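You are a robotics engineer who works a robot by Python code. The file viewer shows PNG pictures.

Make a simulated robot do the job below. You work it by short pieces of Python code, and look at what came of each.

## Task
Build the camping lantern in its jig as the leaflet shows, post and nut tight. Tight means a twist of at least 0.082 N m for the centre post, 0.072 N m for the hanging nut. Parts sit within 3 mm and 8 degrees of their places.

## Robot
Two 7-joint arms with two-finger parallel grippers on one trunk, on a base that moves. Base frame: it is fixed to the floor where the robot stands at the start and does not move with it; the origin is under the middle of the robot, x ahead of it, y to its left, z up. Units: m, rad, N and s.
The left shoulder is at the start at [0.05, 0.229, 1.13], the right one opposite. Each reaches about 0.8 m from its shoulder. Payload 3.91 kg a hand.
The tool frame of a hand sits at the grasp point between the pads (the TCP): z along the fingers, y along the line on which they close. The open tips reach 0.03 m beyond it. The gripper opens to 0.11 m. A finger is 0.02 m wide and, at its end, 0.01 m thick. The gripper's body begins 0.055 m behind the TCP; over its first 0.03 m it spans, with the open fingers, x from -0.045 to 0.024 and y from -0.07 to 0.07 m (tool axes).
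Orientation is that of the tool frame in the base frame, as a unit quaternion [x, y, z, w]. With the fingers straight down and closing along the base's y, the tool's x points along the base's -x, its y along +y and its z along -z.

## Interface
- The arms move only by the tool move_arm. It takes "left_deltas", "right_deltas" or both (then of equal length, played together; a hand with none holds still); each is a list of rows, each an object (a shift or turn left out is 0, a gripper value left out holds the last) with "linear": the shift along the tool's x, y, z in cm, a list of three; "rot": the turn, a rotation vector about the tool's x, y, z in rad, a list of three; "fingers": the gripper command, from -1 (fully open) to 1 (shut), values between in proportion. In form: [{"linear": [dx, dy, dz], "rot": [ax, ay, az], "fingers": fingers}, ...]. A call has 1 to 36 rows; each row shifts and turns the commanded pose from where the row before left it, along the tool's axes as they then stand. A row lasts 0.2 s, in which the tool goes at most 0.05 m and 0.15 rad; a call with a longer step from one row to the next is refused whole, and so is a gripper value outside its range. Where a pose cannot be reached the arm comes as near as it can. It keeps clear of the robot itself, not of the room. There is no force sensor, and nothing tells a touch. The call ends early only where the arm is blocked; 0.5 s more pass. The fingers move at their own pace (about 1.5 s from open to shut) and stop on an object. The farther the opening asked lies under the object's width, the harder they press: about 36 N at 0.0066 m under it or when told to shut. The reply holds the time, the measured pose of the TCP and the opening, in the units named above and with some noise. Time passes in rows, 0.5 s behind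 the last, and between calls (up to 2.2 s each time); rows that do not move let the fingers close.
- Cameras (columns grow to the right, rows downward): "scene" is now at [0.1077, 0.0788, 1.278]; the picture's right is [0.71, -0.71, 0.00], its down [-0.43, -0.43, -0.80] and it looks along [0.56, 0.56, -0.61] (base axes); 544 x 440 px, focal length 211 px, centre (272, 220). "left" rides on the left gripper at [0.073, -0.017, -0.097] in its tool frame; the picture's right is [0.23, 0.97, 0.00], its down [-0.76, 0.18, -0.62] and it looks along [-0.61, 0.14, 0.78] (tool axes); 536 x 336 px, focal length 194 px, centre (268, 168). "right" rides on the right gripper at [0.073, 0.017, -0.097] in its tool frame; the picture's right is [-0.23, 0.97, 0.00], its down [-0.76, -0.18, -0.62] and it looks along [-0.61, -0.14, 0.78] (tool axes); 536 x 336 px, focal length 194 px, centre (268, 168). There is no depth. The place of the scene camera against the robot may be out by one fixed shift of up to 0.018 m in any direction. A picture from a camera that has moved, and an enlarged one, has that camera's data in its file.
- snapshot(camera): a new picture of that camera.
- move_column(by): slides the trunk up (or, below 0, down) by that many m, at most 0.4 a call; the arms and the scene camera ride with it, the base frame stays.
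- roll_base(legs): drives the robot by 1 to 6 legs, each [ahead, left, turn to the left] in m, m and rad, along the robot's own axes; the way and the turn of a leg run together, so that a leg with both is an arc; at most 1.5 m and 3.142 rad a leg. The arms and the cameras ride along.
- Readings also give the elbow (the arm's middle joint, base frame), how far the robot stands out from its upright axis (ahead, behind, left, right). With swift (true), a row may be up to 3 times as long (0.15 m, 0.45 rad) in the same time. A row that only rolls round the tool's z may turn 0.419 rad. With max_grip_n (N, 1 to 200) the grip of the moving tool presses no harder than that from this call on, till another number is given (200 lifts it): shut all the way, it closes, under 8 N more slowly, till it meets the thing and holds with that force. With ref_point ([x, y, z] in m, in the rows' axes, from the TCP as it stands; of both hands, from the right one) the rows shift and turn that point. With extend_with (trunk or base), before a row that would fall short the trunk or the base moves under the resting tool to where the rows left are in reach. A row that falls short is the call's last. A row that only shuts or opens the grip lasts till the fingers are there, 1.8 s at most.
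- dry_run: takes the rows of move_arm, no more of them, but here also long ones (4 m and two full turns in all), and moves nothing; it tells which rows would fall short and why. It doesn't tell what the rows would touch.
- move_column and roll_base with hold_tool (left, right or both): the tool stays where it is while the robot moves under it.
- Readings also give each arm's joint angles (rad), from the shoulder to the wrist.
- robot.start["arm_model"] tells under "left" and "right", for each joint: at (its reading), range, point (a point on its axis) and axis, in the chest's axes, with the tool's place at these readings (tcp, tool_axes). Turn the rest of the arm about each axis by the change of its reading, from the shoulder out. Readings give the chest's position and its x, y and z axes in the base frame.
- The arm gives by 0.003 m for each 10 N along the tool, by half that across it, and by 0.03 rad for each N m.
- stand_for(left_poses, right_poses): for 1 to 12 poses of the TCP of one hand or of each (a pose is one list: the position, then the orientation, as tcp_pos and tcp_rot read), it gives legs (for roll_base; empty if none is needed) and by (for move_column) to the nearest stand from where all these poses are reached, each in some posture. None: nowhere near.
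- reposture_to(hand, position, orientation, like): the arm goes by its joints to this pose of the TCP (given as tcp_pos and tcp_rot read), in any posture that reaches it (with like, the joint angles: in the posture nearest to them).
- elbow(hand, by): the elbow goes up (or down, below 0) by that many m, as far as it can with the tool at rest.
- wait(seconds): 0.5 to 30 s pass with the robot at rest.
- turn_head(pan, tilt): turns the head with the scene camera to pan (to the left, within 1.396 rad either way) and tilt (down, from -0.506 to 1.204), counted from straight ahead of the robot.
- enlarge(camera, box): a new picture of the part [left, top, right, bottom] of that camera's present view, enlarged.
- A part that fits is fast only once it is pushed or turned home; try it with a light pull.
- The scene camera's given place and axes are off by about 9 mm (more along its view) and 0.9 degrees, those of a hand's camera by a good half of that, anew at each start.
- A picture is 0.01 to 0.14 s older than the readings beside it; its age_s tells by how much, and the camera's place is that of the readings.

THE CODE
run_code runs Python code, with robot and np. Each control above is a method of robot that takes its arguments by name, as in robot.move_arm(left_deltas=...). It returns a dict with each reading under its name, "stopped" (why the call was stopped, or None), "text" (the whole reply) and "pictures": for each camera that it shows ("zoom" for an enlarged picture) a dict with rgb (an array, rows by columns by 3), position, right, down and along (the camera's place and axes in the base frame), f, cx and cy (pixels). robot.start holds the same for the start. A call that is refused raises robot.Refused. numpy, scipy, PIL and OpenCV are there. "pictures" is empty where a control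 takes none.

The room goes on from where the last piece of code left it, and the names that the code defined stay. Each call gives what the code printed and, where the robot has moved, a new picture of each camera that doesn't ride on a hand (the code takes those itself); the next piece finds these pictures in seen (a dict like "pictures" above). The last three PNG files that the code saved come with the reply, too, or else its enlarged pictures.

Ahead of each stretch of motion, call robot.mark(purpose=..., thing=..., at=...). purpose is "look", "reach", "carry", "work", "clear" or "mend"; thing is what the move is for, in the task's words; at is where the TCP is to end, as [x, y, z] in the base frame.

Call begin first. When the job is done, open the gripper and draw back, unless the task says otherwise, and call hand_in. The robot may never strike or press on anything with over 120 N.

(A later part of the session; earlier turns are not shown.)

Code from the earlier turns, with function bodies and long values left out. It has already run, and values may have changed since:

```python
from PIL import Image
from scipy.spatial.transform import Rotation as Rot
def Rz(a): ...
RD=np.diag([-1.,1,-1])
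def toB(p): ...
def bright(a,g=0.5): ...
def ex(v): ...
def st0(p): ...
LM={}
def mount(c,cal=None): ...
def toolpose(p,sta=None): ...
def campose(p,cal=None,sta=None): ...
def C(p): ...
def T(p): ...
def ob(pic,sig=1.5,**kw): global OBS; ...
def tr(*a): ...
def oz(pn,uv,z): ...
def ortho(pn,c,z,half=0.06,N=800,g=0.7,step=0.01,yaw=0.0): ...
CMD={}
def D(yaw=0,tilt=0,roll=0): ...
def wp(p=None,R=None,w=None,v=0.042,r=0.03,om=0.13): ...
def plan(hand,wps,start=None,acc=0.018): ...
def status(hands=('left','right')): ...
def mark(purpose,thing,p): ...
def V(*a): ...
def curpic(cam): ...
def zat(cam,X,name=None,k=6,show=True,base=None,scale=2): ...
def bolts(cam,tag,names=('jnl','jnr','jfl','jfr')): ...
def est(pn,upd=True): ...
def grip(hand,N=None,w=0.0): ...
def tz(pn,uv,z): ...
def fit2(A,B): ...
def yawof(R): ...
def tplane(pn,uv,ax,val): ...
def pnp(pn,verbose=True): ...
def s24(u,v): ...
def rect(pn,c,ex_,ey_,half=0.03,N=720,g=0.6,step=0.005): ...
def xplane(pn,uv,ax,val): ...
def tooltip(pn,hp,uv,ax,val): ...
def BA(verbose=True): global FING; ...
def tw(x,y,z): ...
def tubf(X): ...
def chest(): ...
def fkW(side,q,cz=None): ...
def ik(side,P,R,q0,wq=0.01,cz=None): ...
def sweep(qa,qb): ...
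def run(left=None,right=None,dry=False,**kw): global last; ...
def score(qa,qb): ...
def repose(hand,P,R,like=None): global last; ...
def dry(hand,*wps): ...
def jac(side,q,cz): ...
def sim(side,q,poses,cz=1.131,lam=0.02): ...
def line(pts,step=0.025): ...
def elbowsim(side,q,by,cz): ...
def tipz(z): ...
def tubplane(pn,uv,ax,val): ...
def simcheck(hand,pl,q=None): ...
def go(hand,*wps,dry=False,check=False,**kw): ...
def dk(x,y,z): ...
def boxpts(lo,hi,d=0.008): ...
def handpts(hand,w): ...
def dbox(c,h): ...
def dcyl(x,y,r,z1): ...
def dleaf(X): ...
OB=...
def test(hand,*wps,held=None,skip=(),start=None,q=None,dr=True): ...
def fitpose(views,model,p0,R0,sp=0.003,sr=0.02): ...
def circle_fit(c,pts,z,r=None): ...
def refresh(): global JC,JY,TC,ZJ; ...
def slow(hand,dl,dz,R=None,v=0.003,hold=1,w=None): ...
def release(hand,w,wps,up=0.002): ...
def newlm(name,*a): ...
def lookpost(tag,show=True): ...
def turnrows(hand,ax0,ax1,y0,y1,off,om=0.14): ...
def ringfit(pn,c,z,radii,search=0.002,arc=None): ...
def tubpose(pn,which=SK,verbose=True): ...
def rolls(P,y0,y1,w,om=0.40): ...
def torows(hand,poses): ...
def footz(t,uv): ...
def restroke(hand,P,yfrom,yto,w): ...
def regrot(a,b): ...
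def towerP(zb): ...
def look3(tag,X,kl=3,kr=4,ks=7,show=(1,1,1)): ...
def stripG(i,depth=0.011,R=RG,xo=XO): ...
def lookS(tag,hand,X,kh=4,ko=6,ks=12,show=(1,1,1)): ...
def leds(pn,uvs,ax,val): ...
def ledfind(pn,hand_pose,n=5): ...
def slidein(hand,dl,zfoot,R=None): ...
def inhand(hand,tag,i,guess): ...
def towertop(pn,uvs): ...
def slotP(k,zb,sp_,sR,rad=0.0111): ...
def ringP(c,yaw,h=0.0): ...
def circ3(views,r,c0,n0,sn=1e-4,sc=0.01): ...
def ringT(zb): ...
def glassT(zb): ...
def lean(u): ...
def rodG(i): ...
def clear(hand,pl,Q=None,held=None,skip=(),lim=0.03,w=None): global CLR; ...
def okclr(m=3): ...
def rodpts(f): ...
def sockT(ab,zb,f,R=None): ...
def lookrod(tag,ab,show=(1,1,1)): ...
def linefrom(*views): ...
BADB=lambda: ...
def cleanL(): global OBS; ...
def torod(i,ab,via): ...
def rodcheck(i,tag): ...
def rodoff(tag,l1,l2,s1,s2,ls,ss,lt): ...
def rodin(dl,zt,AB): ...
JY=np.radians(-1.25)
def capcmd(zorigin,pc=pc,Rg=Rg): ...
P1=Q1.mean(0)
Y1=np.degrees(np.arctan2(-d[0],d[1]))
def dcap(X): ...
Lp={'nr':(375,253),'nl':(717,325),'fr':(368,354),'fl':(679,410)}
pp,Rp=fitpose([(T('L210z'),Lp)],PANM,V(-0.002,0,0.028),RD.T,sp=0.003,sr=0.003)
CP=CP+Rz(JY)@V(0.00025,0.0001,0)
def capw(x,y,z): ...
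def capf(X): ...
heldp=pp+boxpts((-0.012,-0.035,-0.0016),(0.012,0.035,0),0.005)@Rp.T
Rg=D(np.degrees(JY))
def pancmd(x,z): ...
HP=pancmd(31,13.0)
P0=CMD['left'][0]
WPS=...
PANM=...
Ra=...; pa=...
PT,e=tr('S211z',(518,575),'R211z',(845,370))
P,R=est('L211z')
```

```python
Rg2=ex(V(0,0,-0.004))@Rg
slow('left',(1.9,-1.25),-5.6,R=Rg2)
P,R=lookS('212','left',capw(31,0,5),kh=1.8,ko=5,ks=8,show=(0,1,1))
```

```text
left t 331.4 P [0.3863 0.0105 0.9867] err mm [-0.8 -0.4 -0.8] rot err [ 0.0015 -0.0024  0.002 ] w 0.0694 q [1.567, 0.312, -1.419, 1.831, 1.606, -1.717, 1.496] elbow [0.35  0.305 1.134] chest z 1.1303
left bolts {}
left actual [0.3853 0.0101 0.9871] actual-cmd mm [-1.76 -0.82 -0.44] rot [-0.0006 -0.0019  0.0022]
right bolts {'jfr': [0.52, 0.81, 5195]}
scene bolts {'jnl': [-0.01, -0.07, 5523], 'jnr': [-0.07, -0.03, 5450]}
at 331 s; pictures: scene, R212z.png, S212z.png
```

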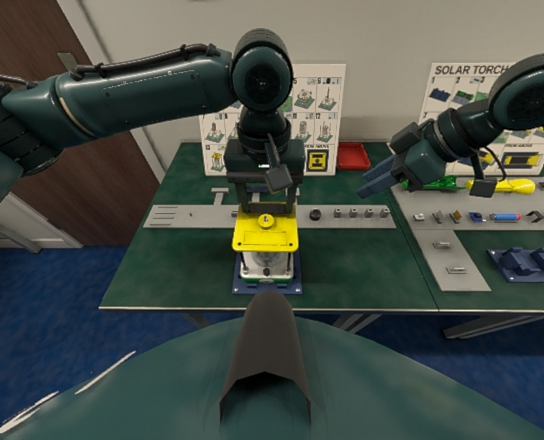

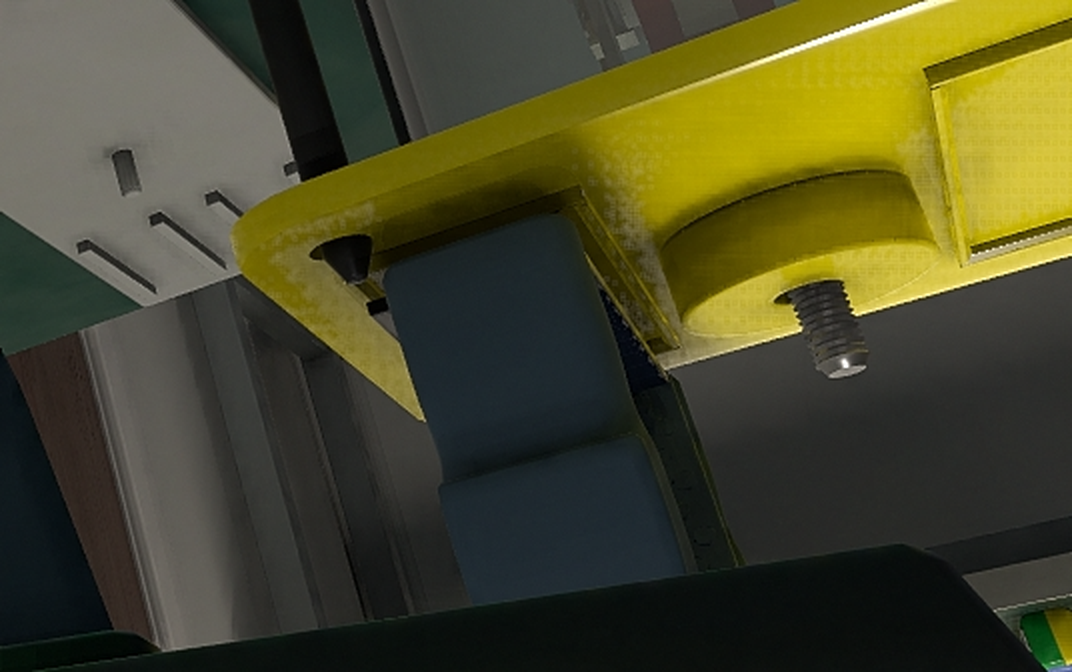

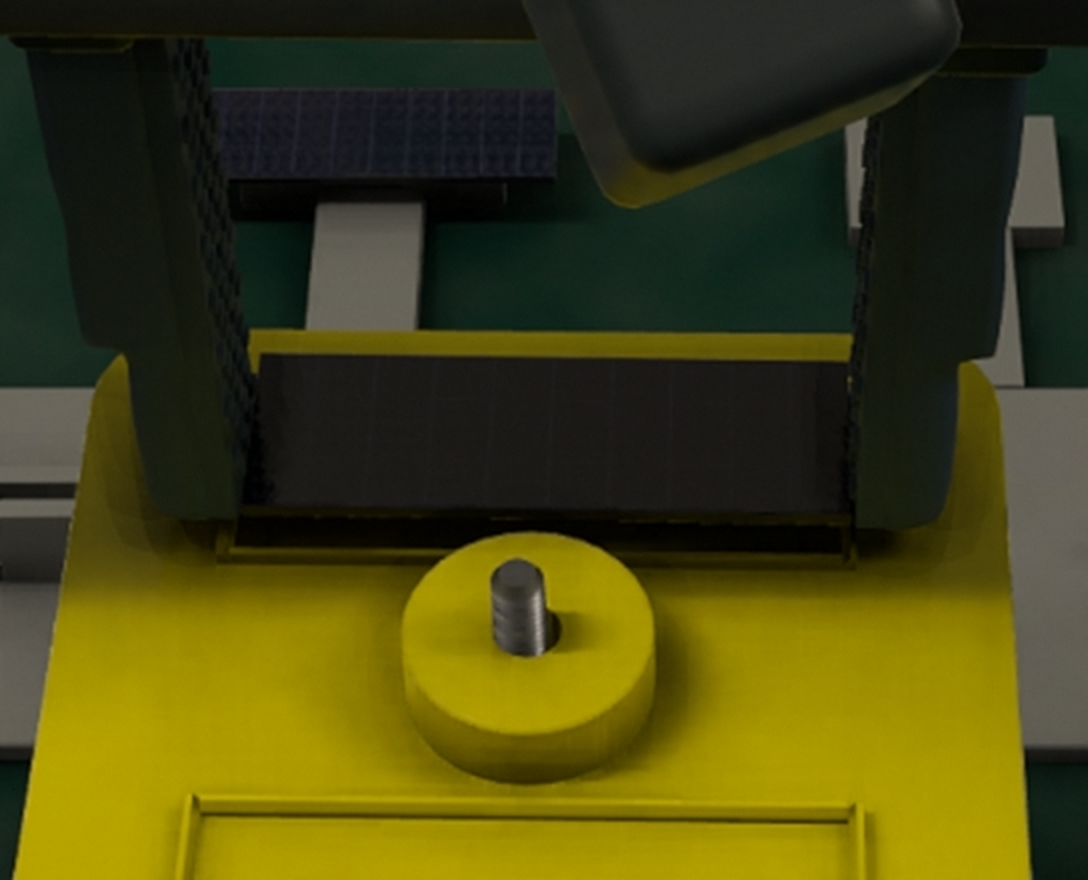

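```python
pa,Ra=fitpose([(C('S212z'),{'fl':(260,354),'fr':(849,363),'nl':(243,505),'nr':(856,516)}),(C('R212z'),{'fr':(371,315),'frb':(367,304),'nl':(667,380)})],PANM,P+R@pp,R@Rp,sp=0.003,sr=0.006)
print('S+R',capf(pa),Rot.from_matrix(Rz(JY).T@Ra).as_rotvec())
print(capf(P+R@pp))
```

```text
fit max res 1.6 shift [ 0.26  0.49 -0.12] rot [-0.0011  0.0001 -0.0048]
S+R [31.5  -1.59  6.84] [-0.0017 -0.0017 -0.0065]
[31.24 -2.08  6.96]
at 331 s; pictures: none, as the robot has not moved
```

```python
Rg3=ex(V(0,0,0.003))@Rg2
slow('left',(-0.35,1.2),-1.2,R=Rg3)
P,R=lookS('213','left',capw(31,0,5),kh=1.8,ko=5,ks=8,show=(0,1,1))
```

```text
left t 331.9 P [0.3862 0.0125 0.9856] err mm [-0.5  0.4 -0.7] rot err [-0.0004 -0.002  -0.001 ] w 0.0694 q [1.566, 0.314, -1.421, 1.834, 1.602, -1.716, 1.496] elbow [0.348 0.307 1.131] chest z 1.1303
left bolts {}
left actual [0.3857 0.0117 0.9851] actual-cmd mm [-0.97 -0.37 -1.2 ] rot [ 0.0015 -0.0012 -0.0039]
right bolts {'jfr': [0.46, 0.79, 5171]}
scene bolts {'jnl': [-0.09, -0.2, 5544], 'jnr': [-0.16, -0.09, 5419]}
at 332 s; pictures: scene, R213z.png, S213z.png
```

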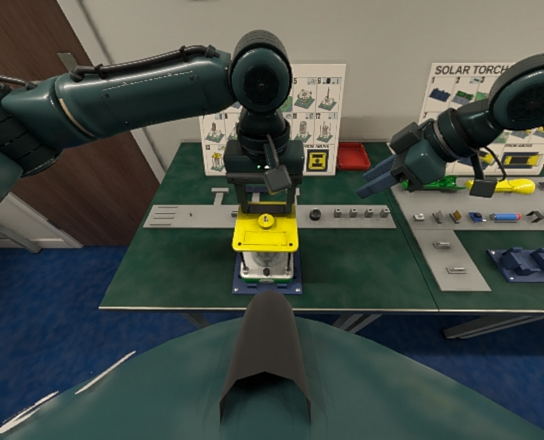

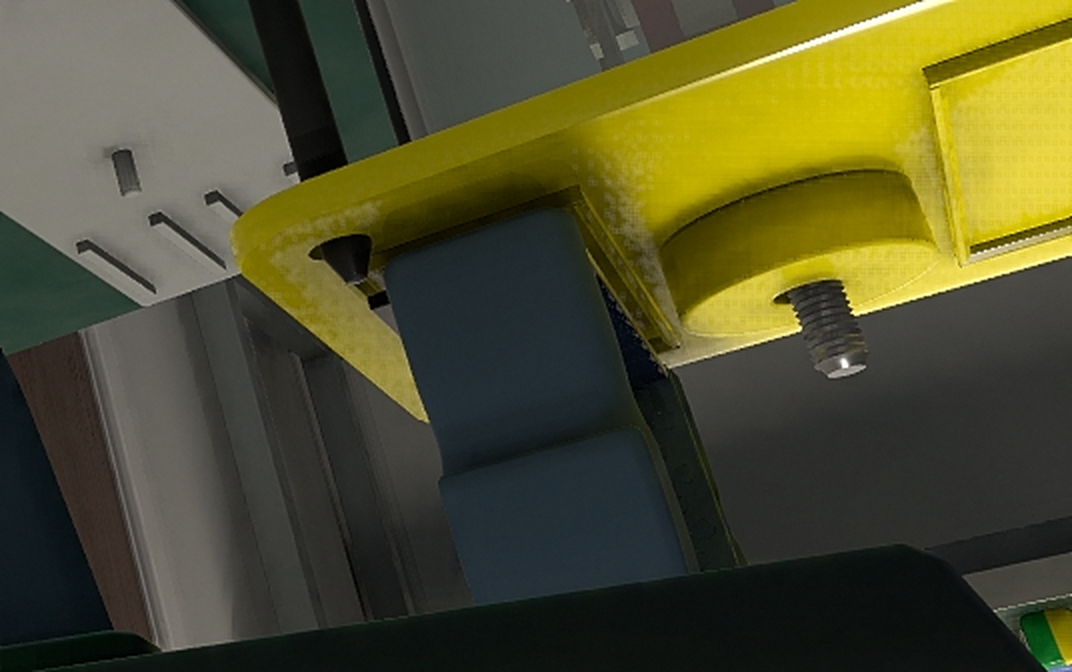

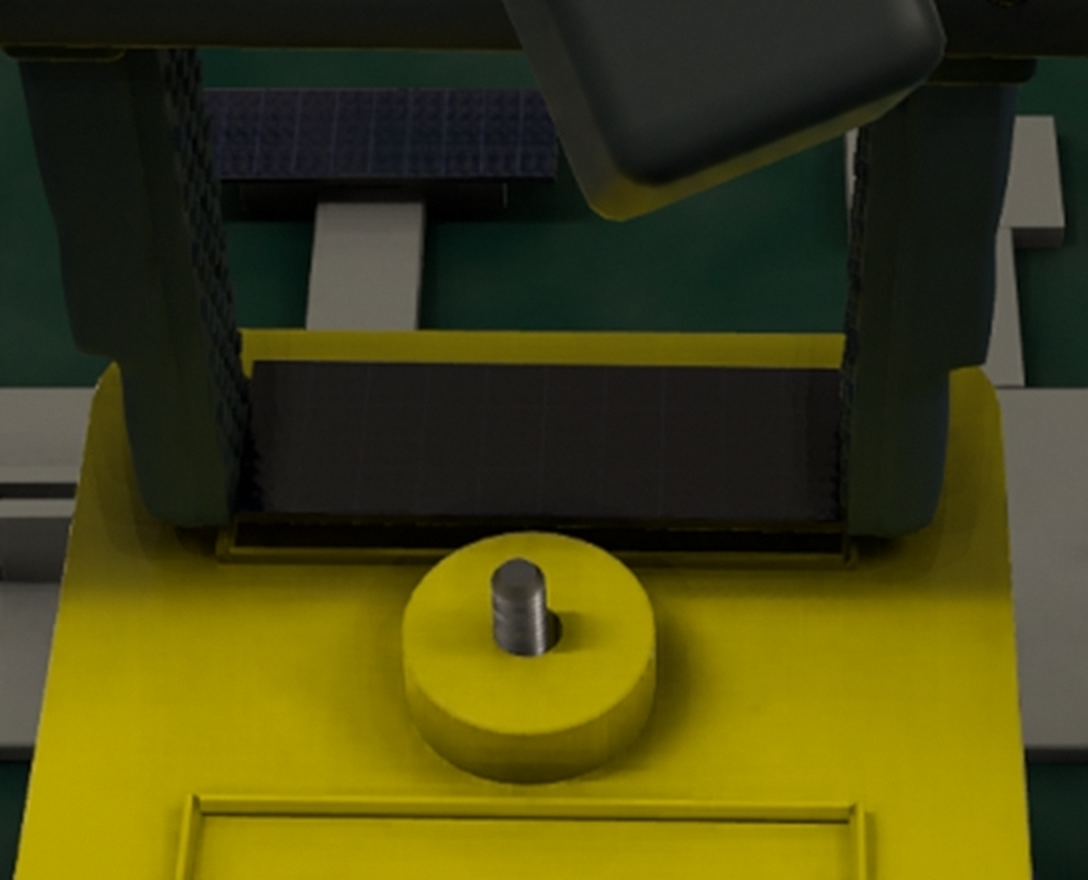

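```python
pa,Ra=fitpose([(C('S213z'),{'fl':(253,361),'fr':(840,369),'nl':(236,511),'nr':(847,521)}),(C('R213z'),{'fr':(372,309),'frb':(368,298),'nl':(668,372)})],PANM,P+R@pp,R@Rp,sp=0.003,sr=0.006)
print('S+R',capf(pa),Rot.from_matrix(Rz(JY).T@Ra).as_rotvec())
print(capf(P+R@pp))
```

```text
fit max res 1.8 shift [-0.31 -0.16  0.83] rot [-0.0045  0.0003 -0.0008]
S+R [31.32 -0.54  5.83] [-0.0031 -0.0008 -0.0056]
[31.62 -0.38  5.  ]
at 332 s; pictures: none, as the robot has not moved
```

```python
P0,R0=CMD['left']; Rg4=ex(V(0,0,0.002))@R0; Pn=P0+V(-0.00025,0.0003,-0.0012)
run(left=[(Pn,Rg4,0.0),(Pn,Rg4,0.0),(Pn,Rg4,0.0),(Pn,Rg4,0.0755)])
P,R=lookS('214','left',capw(31,0,5),kh=1.8,ko=5,ks=8,show=(1,1,1))
```

```text
left t 333.0 P [0.3847 0.0122 0.9849] err mm [-1.7 -0.2 -0.2] rot err [-0.0004 -0.002   0.0053] w 0.0756 q [1.564, 0.316, -1.422, 1.836, 1.6, -1.714, 1.504] elbow [0.352 0.307 1.129] chest z 1.1303
left bolts {}
left actual [0.3848 0.0116 0.9846] actual-cmd mm [-1.65 -0.76 -0.47] rot [ 0.0015 -0.002   0.0035]
right bolts {'jfr': [0.48, 0.88, 5167]}
scene bolts {'jnl': [-0.09, -0.05, 5505], 'jnr': [-0.14, 0.01, 5430]}
at 333 s; pictures: scene, L214z.png, R214z.png, S214z.png
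```

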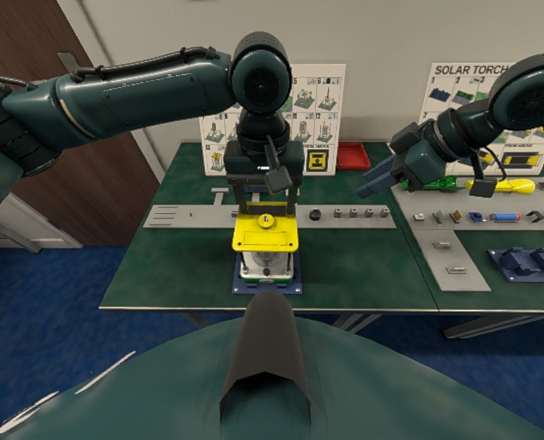

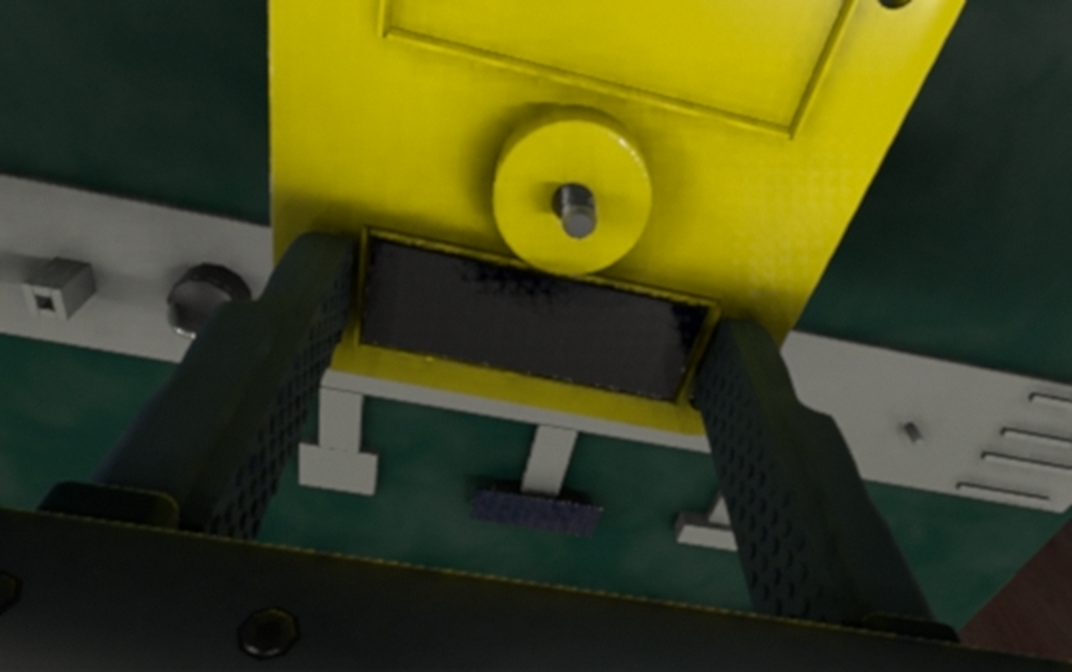

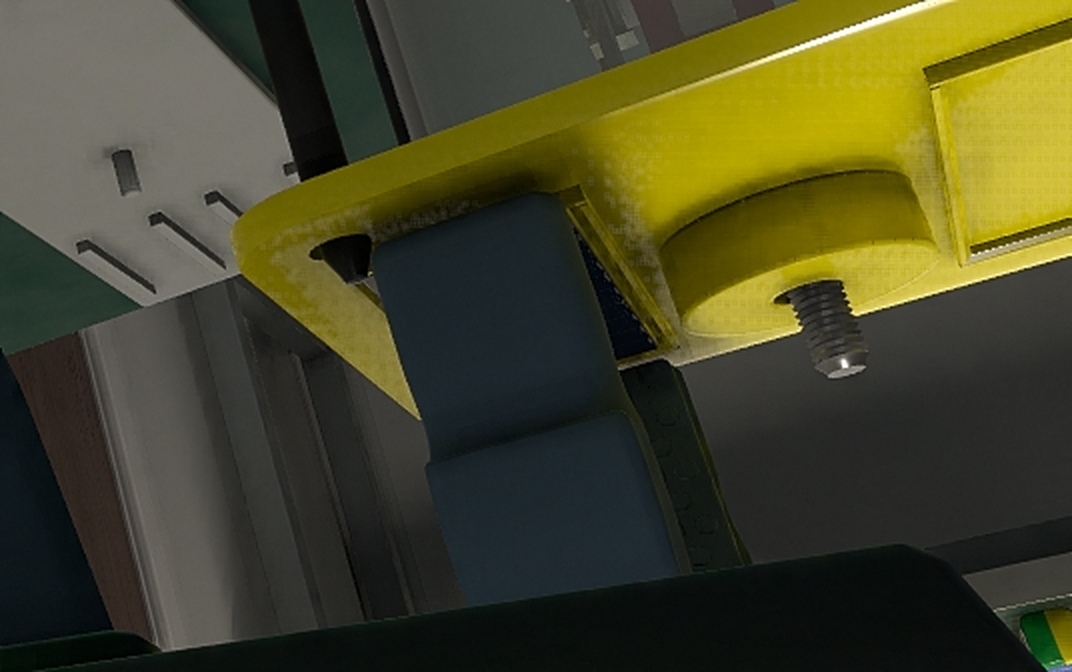

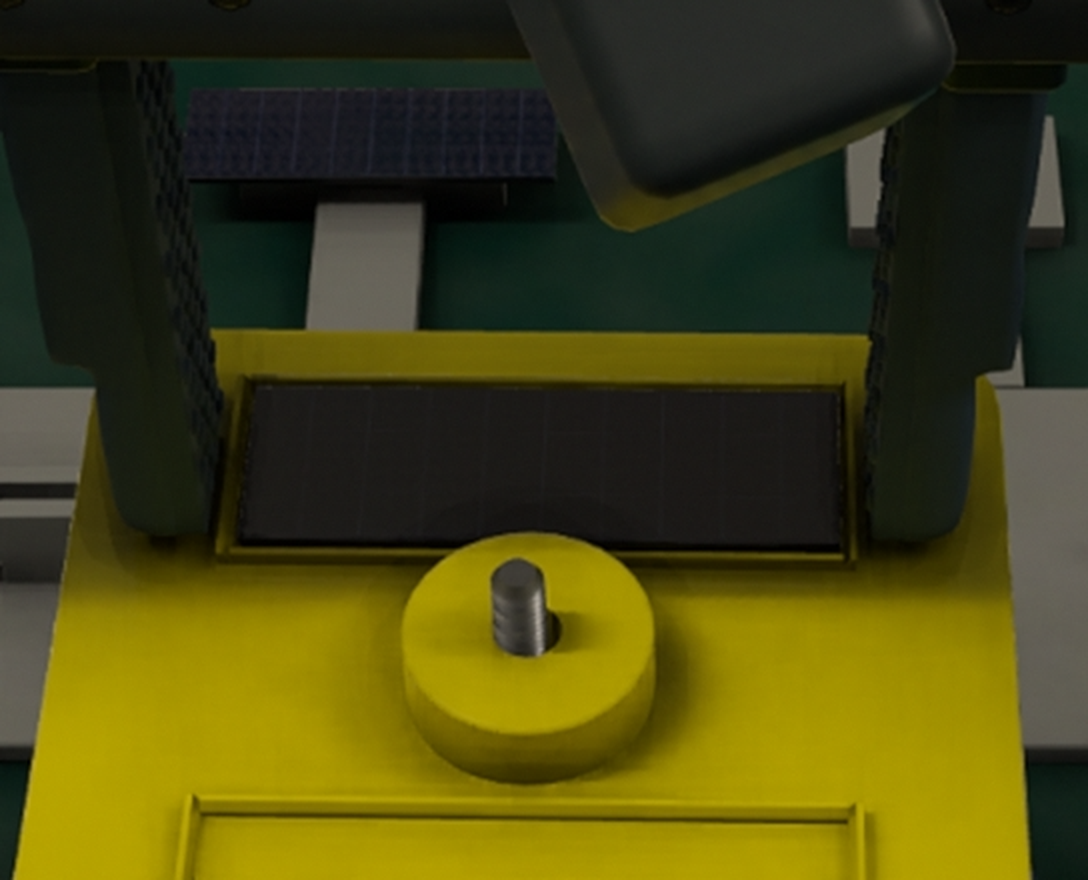

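```python
ob('L214z',2.5,postT=(578,224),bossC=(572,194),fNfr=(382,36),fNfl=(792,138)); pnp('L214z'); P,R=est('L214z')
pa,Ra=fitpose([(C('S214z'),{'fl':(254,385),'fr':(838,393),'nl':(238,540),'nr':(845,548)}),(C('R214z'),{'nl':(657,347)}),(C('L214z'),{'nr':(372,237),'nl':(708,308),'fr':(362,343),'fl':(673,401)})],PANM,capw(31,0,2),Rz(JY),sp=0.003,sr=0.03)
print('panel',capf(pa),Rot.from_matrix(Rz(JY).T@Ra).as_rotvec())
P0=CMD['left'][0]
H1=V(P1[0]+0.002+0.001,P1[1]+0.0005,0.8111+0.0303+0.016)
WPS=[wp(P0+V(0.001,0,0.025),v=0.025,r=0.015),wp(V(0.48,0.03,1.0),w=0.084,r=0.05),wp(V(H1[0]-0.004,H1[1]-0.001,0.90),D(Y1),w=0.086,r=0.03),wp(H1,D(Y1),v=0.025)]
test('left',*WPS)
```

```text
pnp ('left', 333.0) 4 pts [ 0.0007  0.0004  0.0011  0.0001  0.     -0.0001] max res 2.6
left actual [0.3855 0.0121 0.9857] actual-cmd mm [-0.93 -0.35  0.61] rot [ 0.0015 -0.002   0.0034]
fit max res 2.7 shift [ 0.81 -0.46 -0.95] rot [ 0.0145 -0.0324  0.0099]
panel [31.82 -0.44  1.05] [ 0.0152 -0.0321  0.0099]
sim left end [ 1.4   0.07 -1.53  0.78  1.43 -1.47  0.7 ] max q2 0.32 margins [1.37 0.47 1.04 0.69 1.23 0.26 1.51] err 0.0 elbow [0.36 0.23 1.08]
clearance mm: {'glassJ/fing': 13.3, 'rodJ11/fing': 2.2, 'rodJ1-1/fing': 2.2, 'capJ/fing': 6.5, 'pan1/fing': 14.9, 'table/fing': 26.4}
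10 rows: every row is in reach
at 333 s; pictures: scene
```

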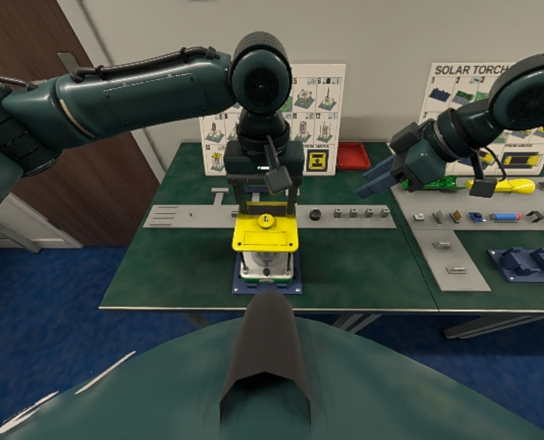

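```python
WPS=[wp(P0+V(-0.0005,0,0.028),v=0.02,r=0.014),wp(V(0.48,0.03,1.0),w=0.084,r=0.05),wp(V(H1[0]-0.004,H1[1]-0.001,0.90),D(Y1),w=0.086,r=0.03),wp(H1,D(Y1),v=0.025)]
mark('reach','solar panel',H1-V(0,0,0.016))
go('left',*WPS)
P,R=lookS('215','left',V(P1[0],P1[1],0.8134),kh=1.8,ko=8,ks=10,show=(1,0,1))
zat('right',capw(31,0,2),'R215f',k=9)
```

```text
left t 335.5 P [0.5947 0.0516 0.857 ] err mm [-0.9 -0.8 -0.4] rot err [ 0.0015 -0.0024  0.0021] w 0.0854 q [1.395, 0.065, -1.508, 0.775, 1.408, -1.482, 0.702] elbow [0.355 0.232 1.078] chest z 1.13
left bolts {}
left actual [0.5949 0.0511 0.8562] actual-cmd mm [-0.63 -1.23 -1.24] rot [ 0.0022 -0.0038  0.0036]
right bolts {'jfr': [0.44, 0.87, 5172]}
scene bolts {'jnl': [-0.11, -0.19, 5474], 'jnr': [-0.2, -0.13, 5409]}
at 335 s; pictures: scene, L215z.png, S215z.png, R215f.png
```

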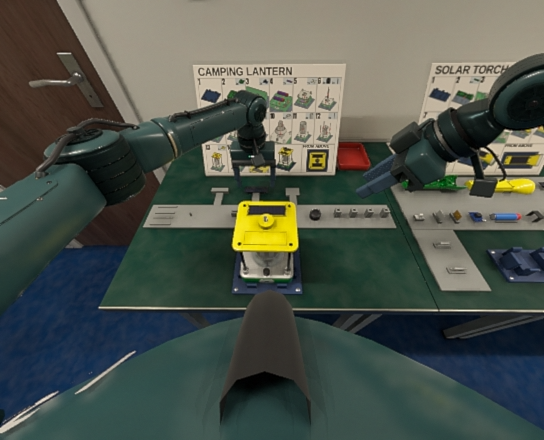

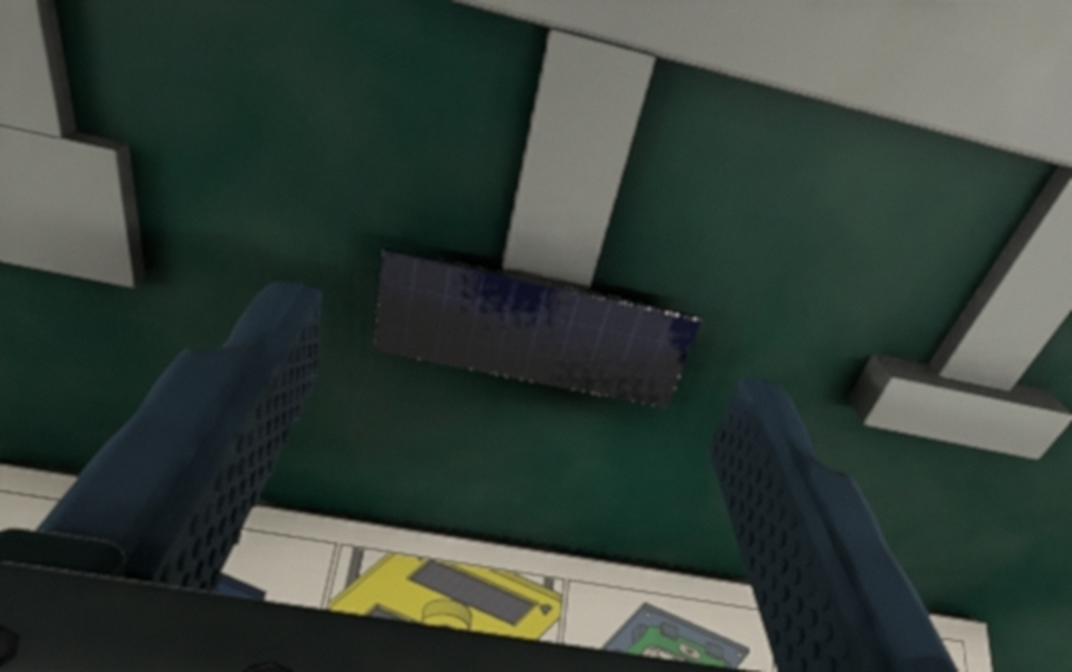

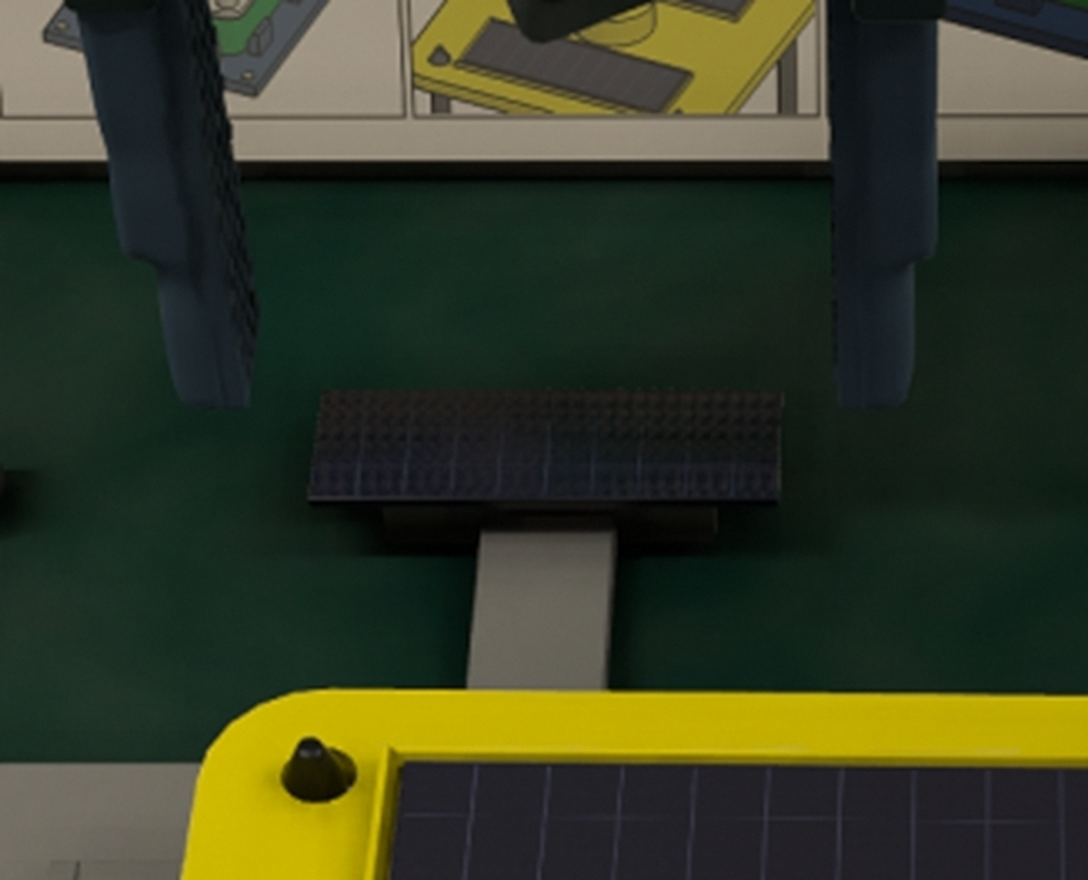

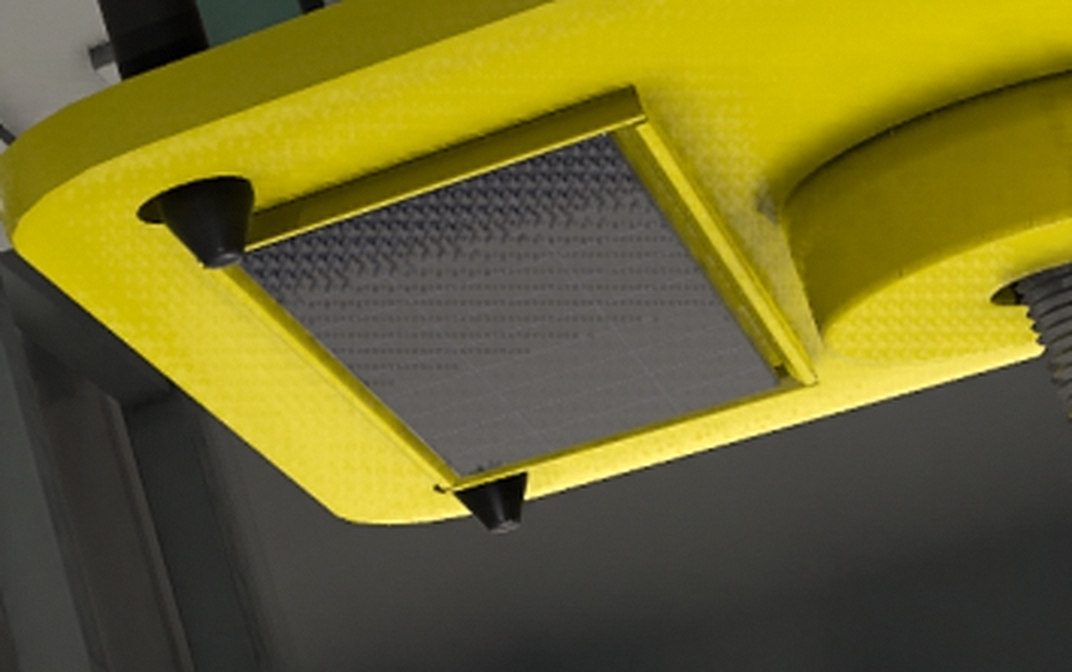

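```python
PANM={'nr':(-0.01185,-0.0349,0),'nl':(-0.01185,0.0349,0),'fr':(0.01185,-0.0349,0),'fl':(0.01185,0.0349,0),'frb':(0.01185,-0.0349,-0.0016),'nrb':(-0.01185,-0.0349,-0.0016)}
Lp={'nr':(383,251),'nl':(700,319),'fr':(374,347),'fl':(667,406)}
pp,Rp=fitpose([(T('L215z'),Lp)],PANM,R.T@(P1-P),R.T@Rz(np.radians(Y1)),sp=0.003,sr=0.003);print('in tool',pp*1000,Rot.from_matrix(RD@Rp).as_rotvec())
ob('L215z',2.5,p1nr=Lp['nr'],p1nl=Lp['nl'],p1fr=Lp['fr'],p1fl=Lp['fl']); pnp('L215z'); P,R=est('L215z')
print(R.T@(P1-P)*1000)
```

```text
fit max res 1.0 shift [ 0.14 -0.18  0.99] rot [ 0.0001  0.0001 -0.0008]
in tool [ 2.6756  0.4388 43.714 ] [-0.0023  0.0039 -0.0028]
pnp ('left', 335.5) 4 pts [ 0.0004  0.0002  0.0003  0.     -0.     -0.    ] max res 0.4
left actual [0.5953 0.0513 0.8565] actual-cmd mm [-0.22 -1.04 -0.89] rot [ 0.0022 -0.0039  0.0036]
[ 2.9489  0.4226 43.0658]
at 335 s; pictures: none, as the robot has not moved
```

```python
slow('left',(-0.7,0.2),-15.6,R=D(Y1-0.2),v=0.006,hold=0,w=0.080)
P,R=lookS('216','left',V(P1[0],P1[1],0.8134),kh=1.8,ko=10,ks=10,show=(1,1,1))
```

```text
left t 336.4 P [0.5944 0.0528 0.8419] err mm [-0.4  0.2  0.1] rot err [ 0.0015 -0.0024  0.0012] w 0.0808 q [1.37, 0.061, -1.511, 0.759, 1.396, -1.457, 0.688] elbow [0.354 0.229 1.066] chest z 1.13
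left bolts {}
left actual [0.595 0.052 0.842] actual-cmd mm [ 0.12 -0.58  0.24] rot [ 0.0024 -0.0031  0.0008]
right bolts {'jfr': [0.53, 0.88, 5206]}
scene bolts {'jnl': [-0.07, -0.24, 5472], 'jnr': [-0.14, -0.16, 5418]}
at 336 s; pictures: scene, L216z.png, R216z.png, S216z.png
```

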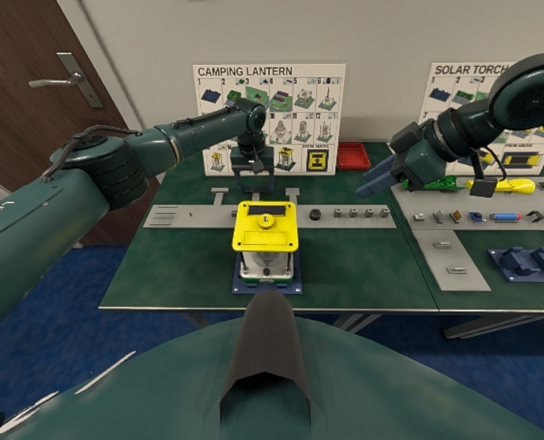

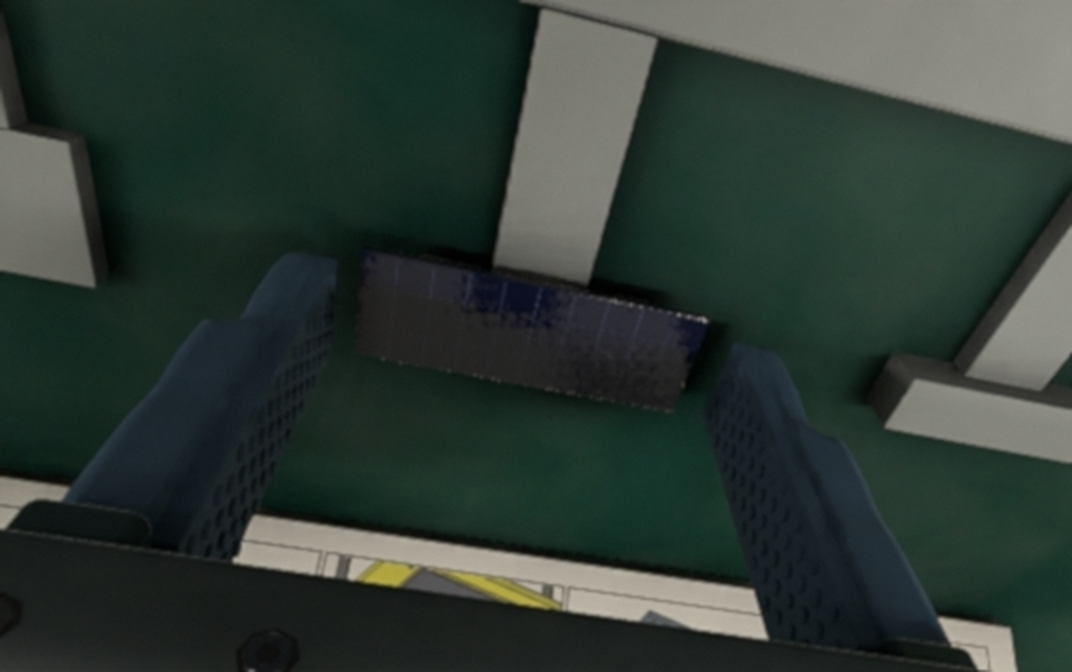

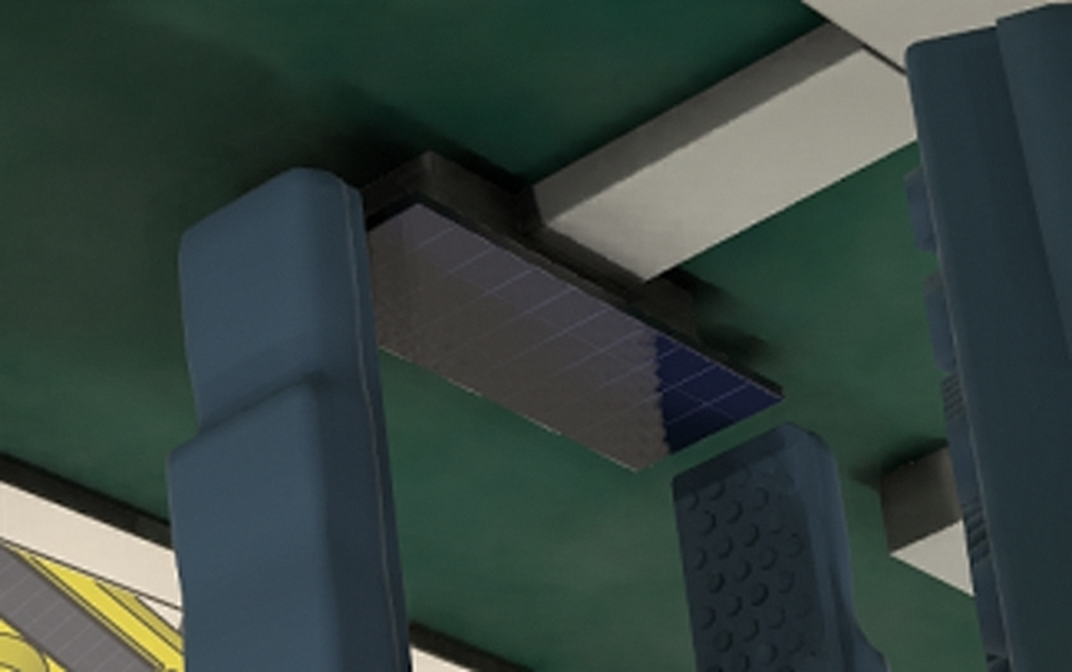

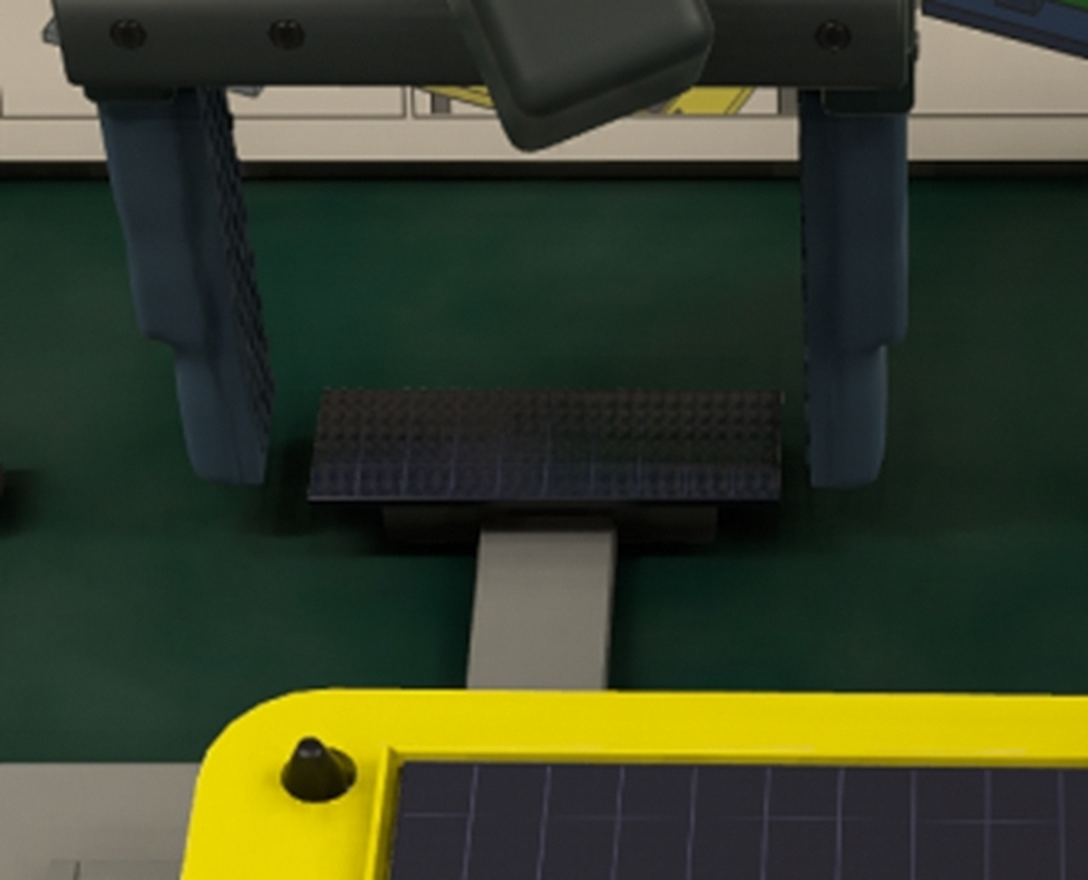

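```python
Lp={'nr':(363,249),'nl':(709,320),'fr':(356,354),'fl':(673,410)}
pp,Rp=fitpose([(T('L216z'),Lp)],PANM,R.T@(P1-P),R.T@Rz(np.radians(Y1)),sp=0.003,sr=0.003);print('in tool',pp*1000,Rot.from_matrix(RD@Rp).as_rotvec())
X,e=tr('R216z',(786,422),'S216z',(262,483));print('tip',X,e)
dz=-(pp[2]-0.0275);print(dz)
if -0.002<dz<0.0005:
    P0,R0=CMD['left']; Pn=P0+V(-0.0003,0,dz)
    run(left=[(Pn,R0,0.080),(Pn,R0,0.0)],max_grip_n=9)
    P,R=lookS('217','left',V(P1[0],P1[1],0.8134),kh=1.8,ko=10,ks=10,show=(1,1,0))
```

```text
fit max res 0.8 shift [-0.15 -0.93 -0.25] rot [ 0.0007 -0.0001 -0.0013]
in tool [ 2.3549 -1.1627 28.3491] [-0.0031  0.003   0.004 ]
tip [0.5858 0.0942 0.8121] 0.0
-0.0008491257626160077
left t 337.7 P [0.5933 0.0525 0.8428] err mm [-1.2 -0.1  1.8] rot err [ 0.0011 -0.0043  0.0012] w 0.0694 q [1.368, 0.066, -1.511, 0.771, 1.395, -1.457, 0.695] elbow [0.354 0.231 1.069] chest z 1.13
left bolts {}
left actual [0.5935 0.0523 0.8425] actual-cmd mm [-1.   -0.29  1.56] rot [ 0.0024 -0.0038  0.0004]
right bolts {'jfr': [0.5, 0.81, 5166]}
scene bolts {'jnl': [-0.06, -0.11, 5477], 'jnr': [-0.12, -0.0, 5421]}
at 338 s; pictures: scene, L217z.png, R217z.png
```

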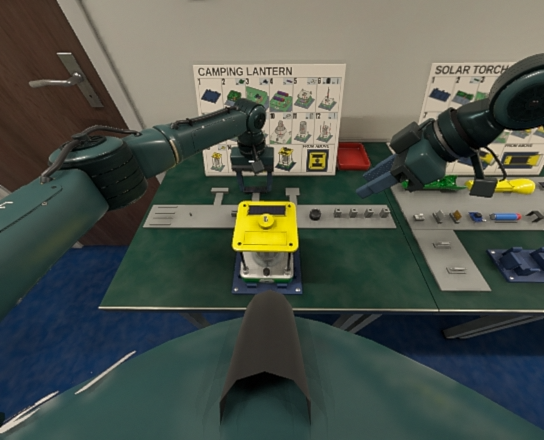

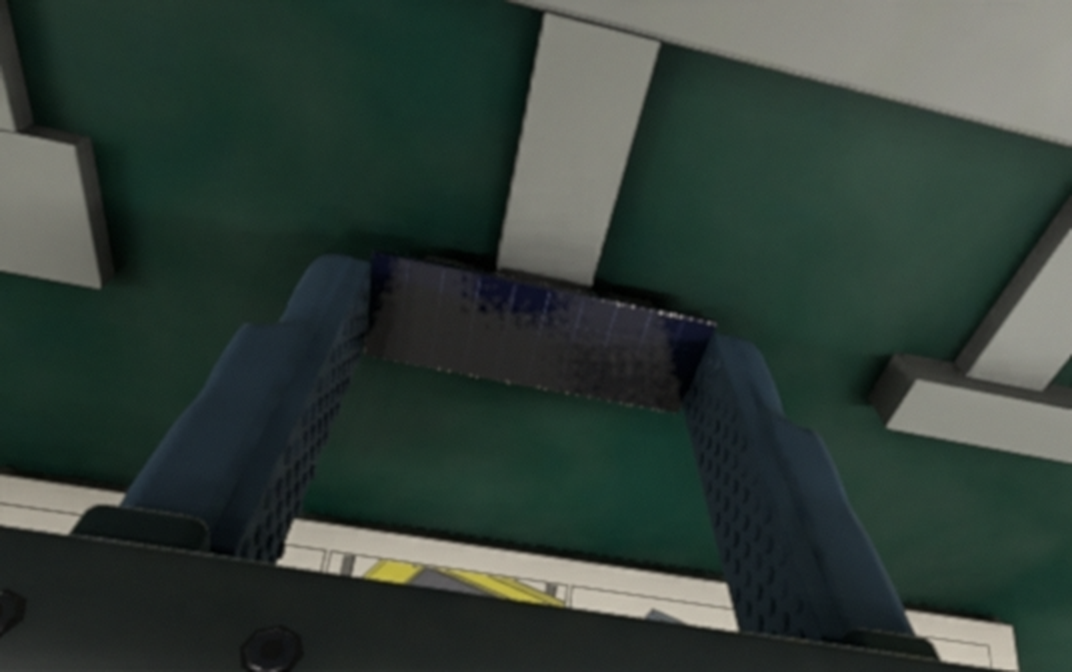

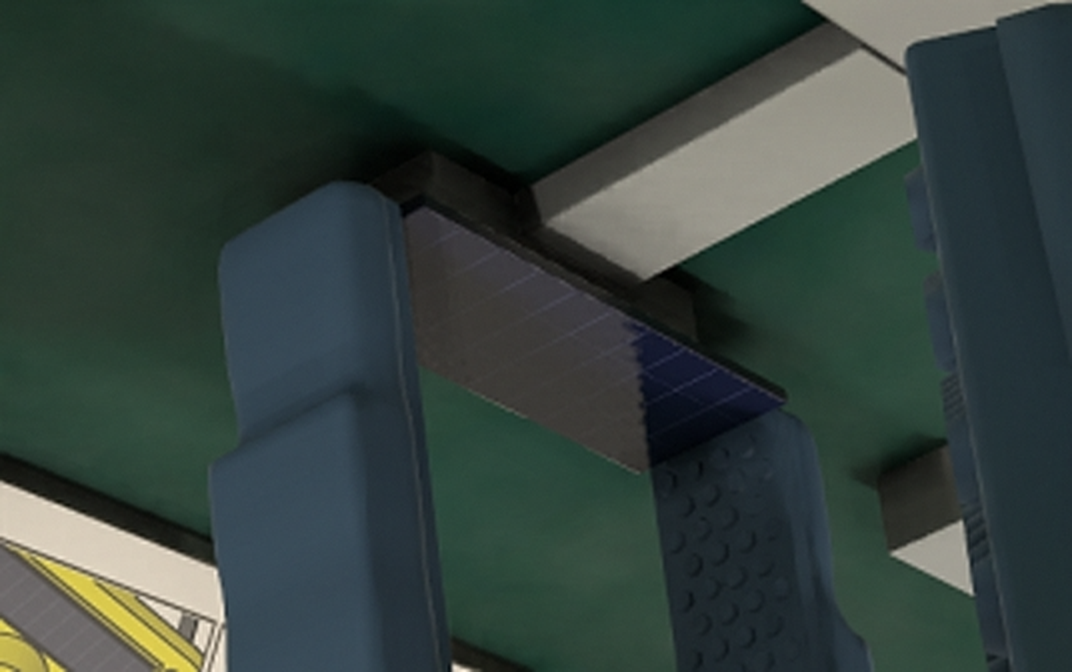

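```python
Lp={'nr':(372,254),'nl':(716,324),'fr':(365,356),'fl':(680,411)}
pp,Rp=fitpose([(T('L217z'),Lp)],PANM,V(0.001,0,0.028),RD.T,sp=0.003,sr=0.003);print('in tool',pp*1000,Rot.from_matrix(RD@Rp).as_rotvec())
z=zat('right',V(0.582,0.017,0.812),'R217a',k=30,show=False); a=np.array(Image.fromarray(bright(z['rgb'],0.5)).resize((800,501),Image.BICUBIC))
z=zat('scene',V(0.582,0.052,0.812),'S217b',k=14,show=False); b=np.array(Image.fromarray(bright(z['rgb'],0.55)).resize((1088,880),Image.BICUBIC))
Image.fromarray(a).save('a.png');Image.fromarray(b).save('b.png')
```

```text
fit max res 1.4 shift [0.01 0.03 0.34] rot [ 0.0012  0.0002 -0.0024]
in tool [ 1.0099  0.034  28.3421] [-0.0012  0.0002  0.0024]
at 338 s; pictures: a.png, b.png
```

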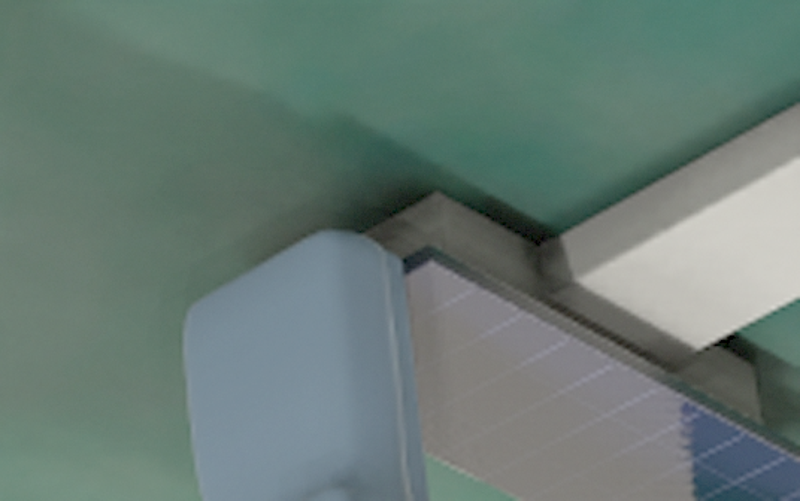

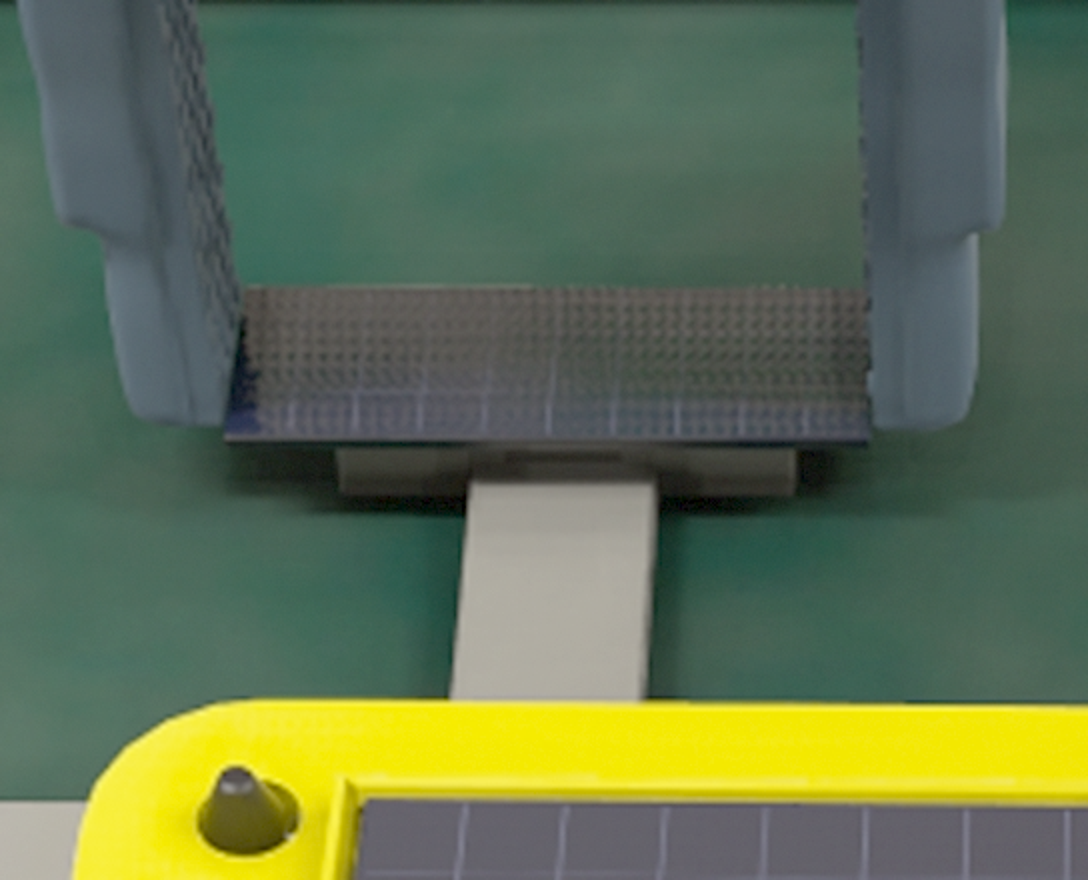

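```python
pp=V(0.001,0.0,0.0286)
heldp=pp+boxpts((-0.012,-0.035,-0.0016),(0.012,0.035,0),0.005)@Rp.T
OB.pop('pan1',None)
def pancmd(x,z): return capw(x,0,z)-Rg@pp
HP=pancmd(-31,12.0); P0=CMD['left'][0]; print(HP)
WPS=[wp(P0+V(0,0,0.05),r=0.03,v=0.025),wp(V(0.47,0.035,1.025),Rg,r=0.06),wp(V(HP[0]-0.001,HP[1],1.021),r=0.012,v=0.035),wp(HP,v=0.01)]
test('left',*WPS,held=heldp,dr=True)
```

```text
[0.326  0.0136 0.9932]
sim left end [ 1.54  0.32 -1.37  2.04  1.64 -1.76  1.7 ] max q2 0.33 margins [1.37 0.48 1.06 0.48 1.16 0.2  1.3 ] err 0.0 elbow [0.35 0.31 1.13]
clearance mm: {'table/fing': 14.3, 'table/held': 14.0, 'post/held': 15.4, 'capJ/held': 5.1, 'rodJ-11/fing': 6.5, 'rodJ-1-1/fing': 7.0, 'rodJ-11/held': 8.2, 'rodJ-1-1/held': 8.6, 'capJ/fing': 10.6, 'glassJ/held': 15.1, 'glassJ/fing': 15.9}
14 rows: every row is in reach
at 338 s; pictures: scene
```

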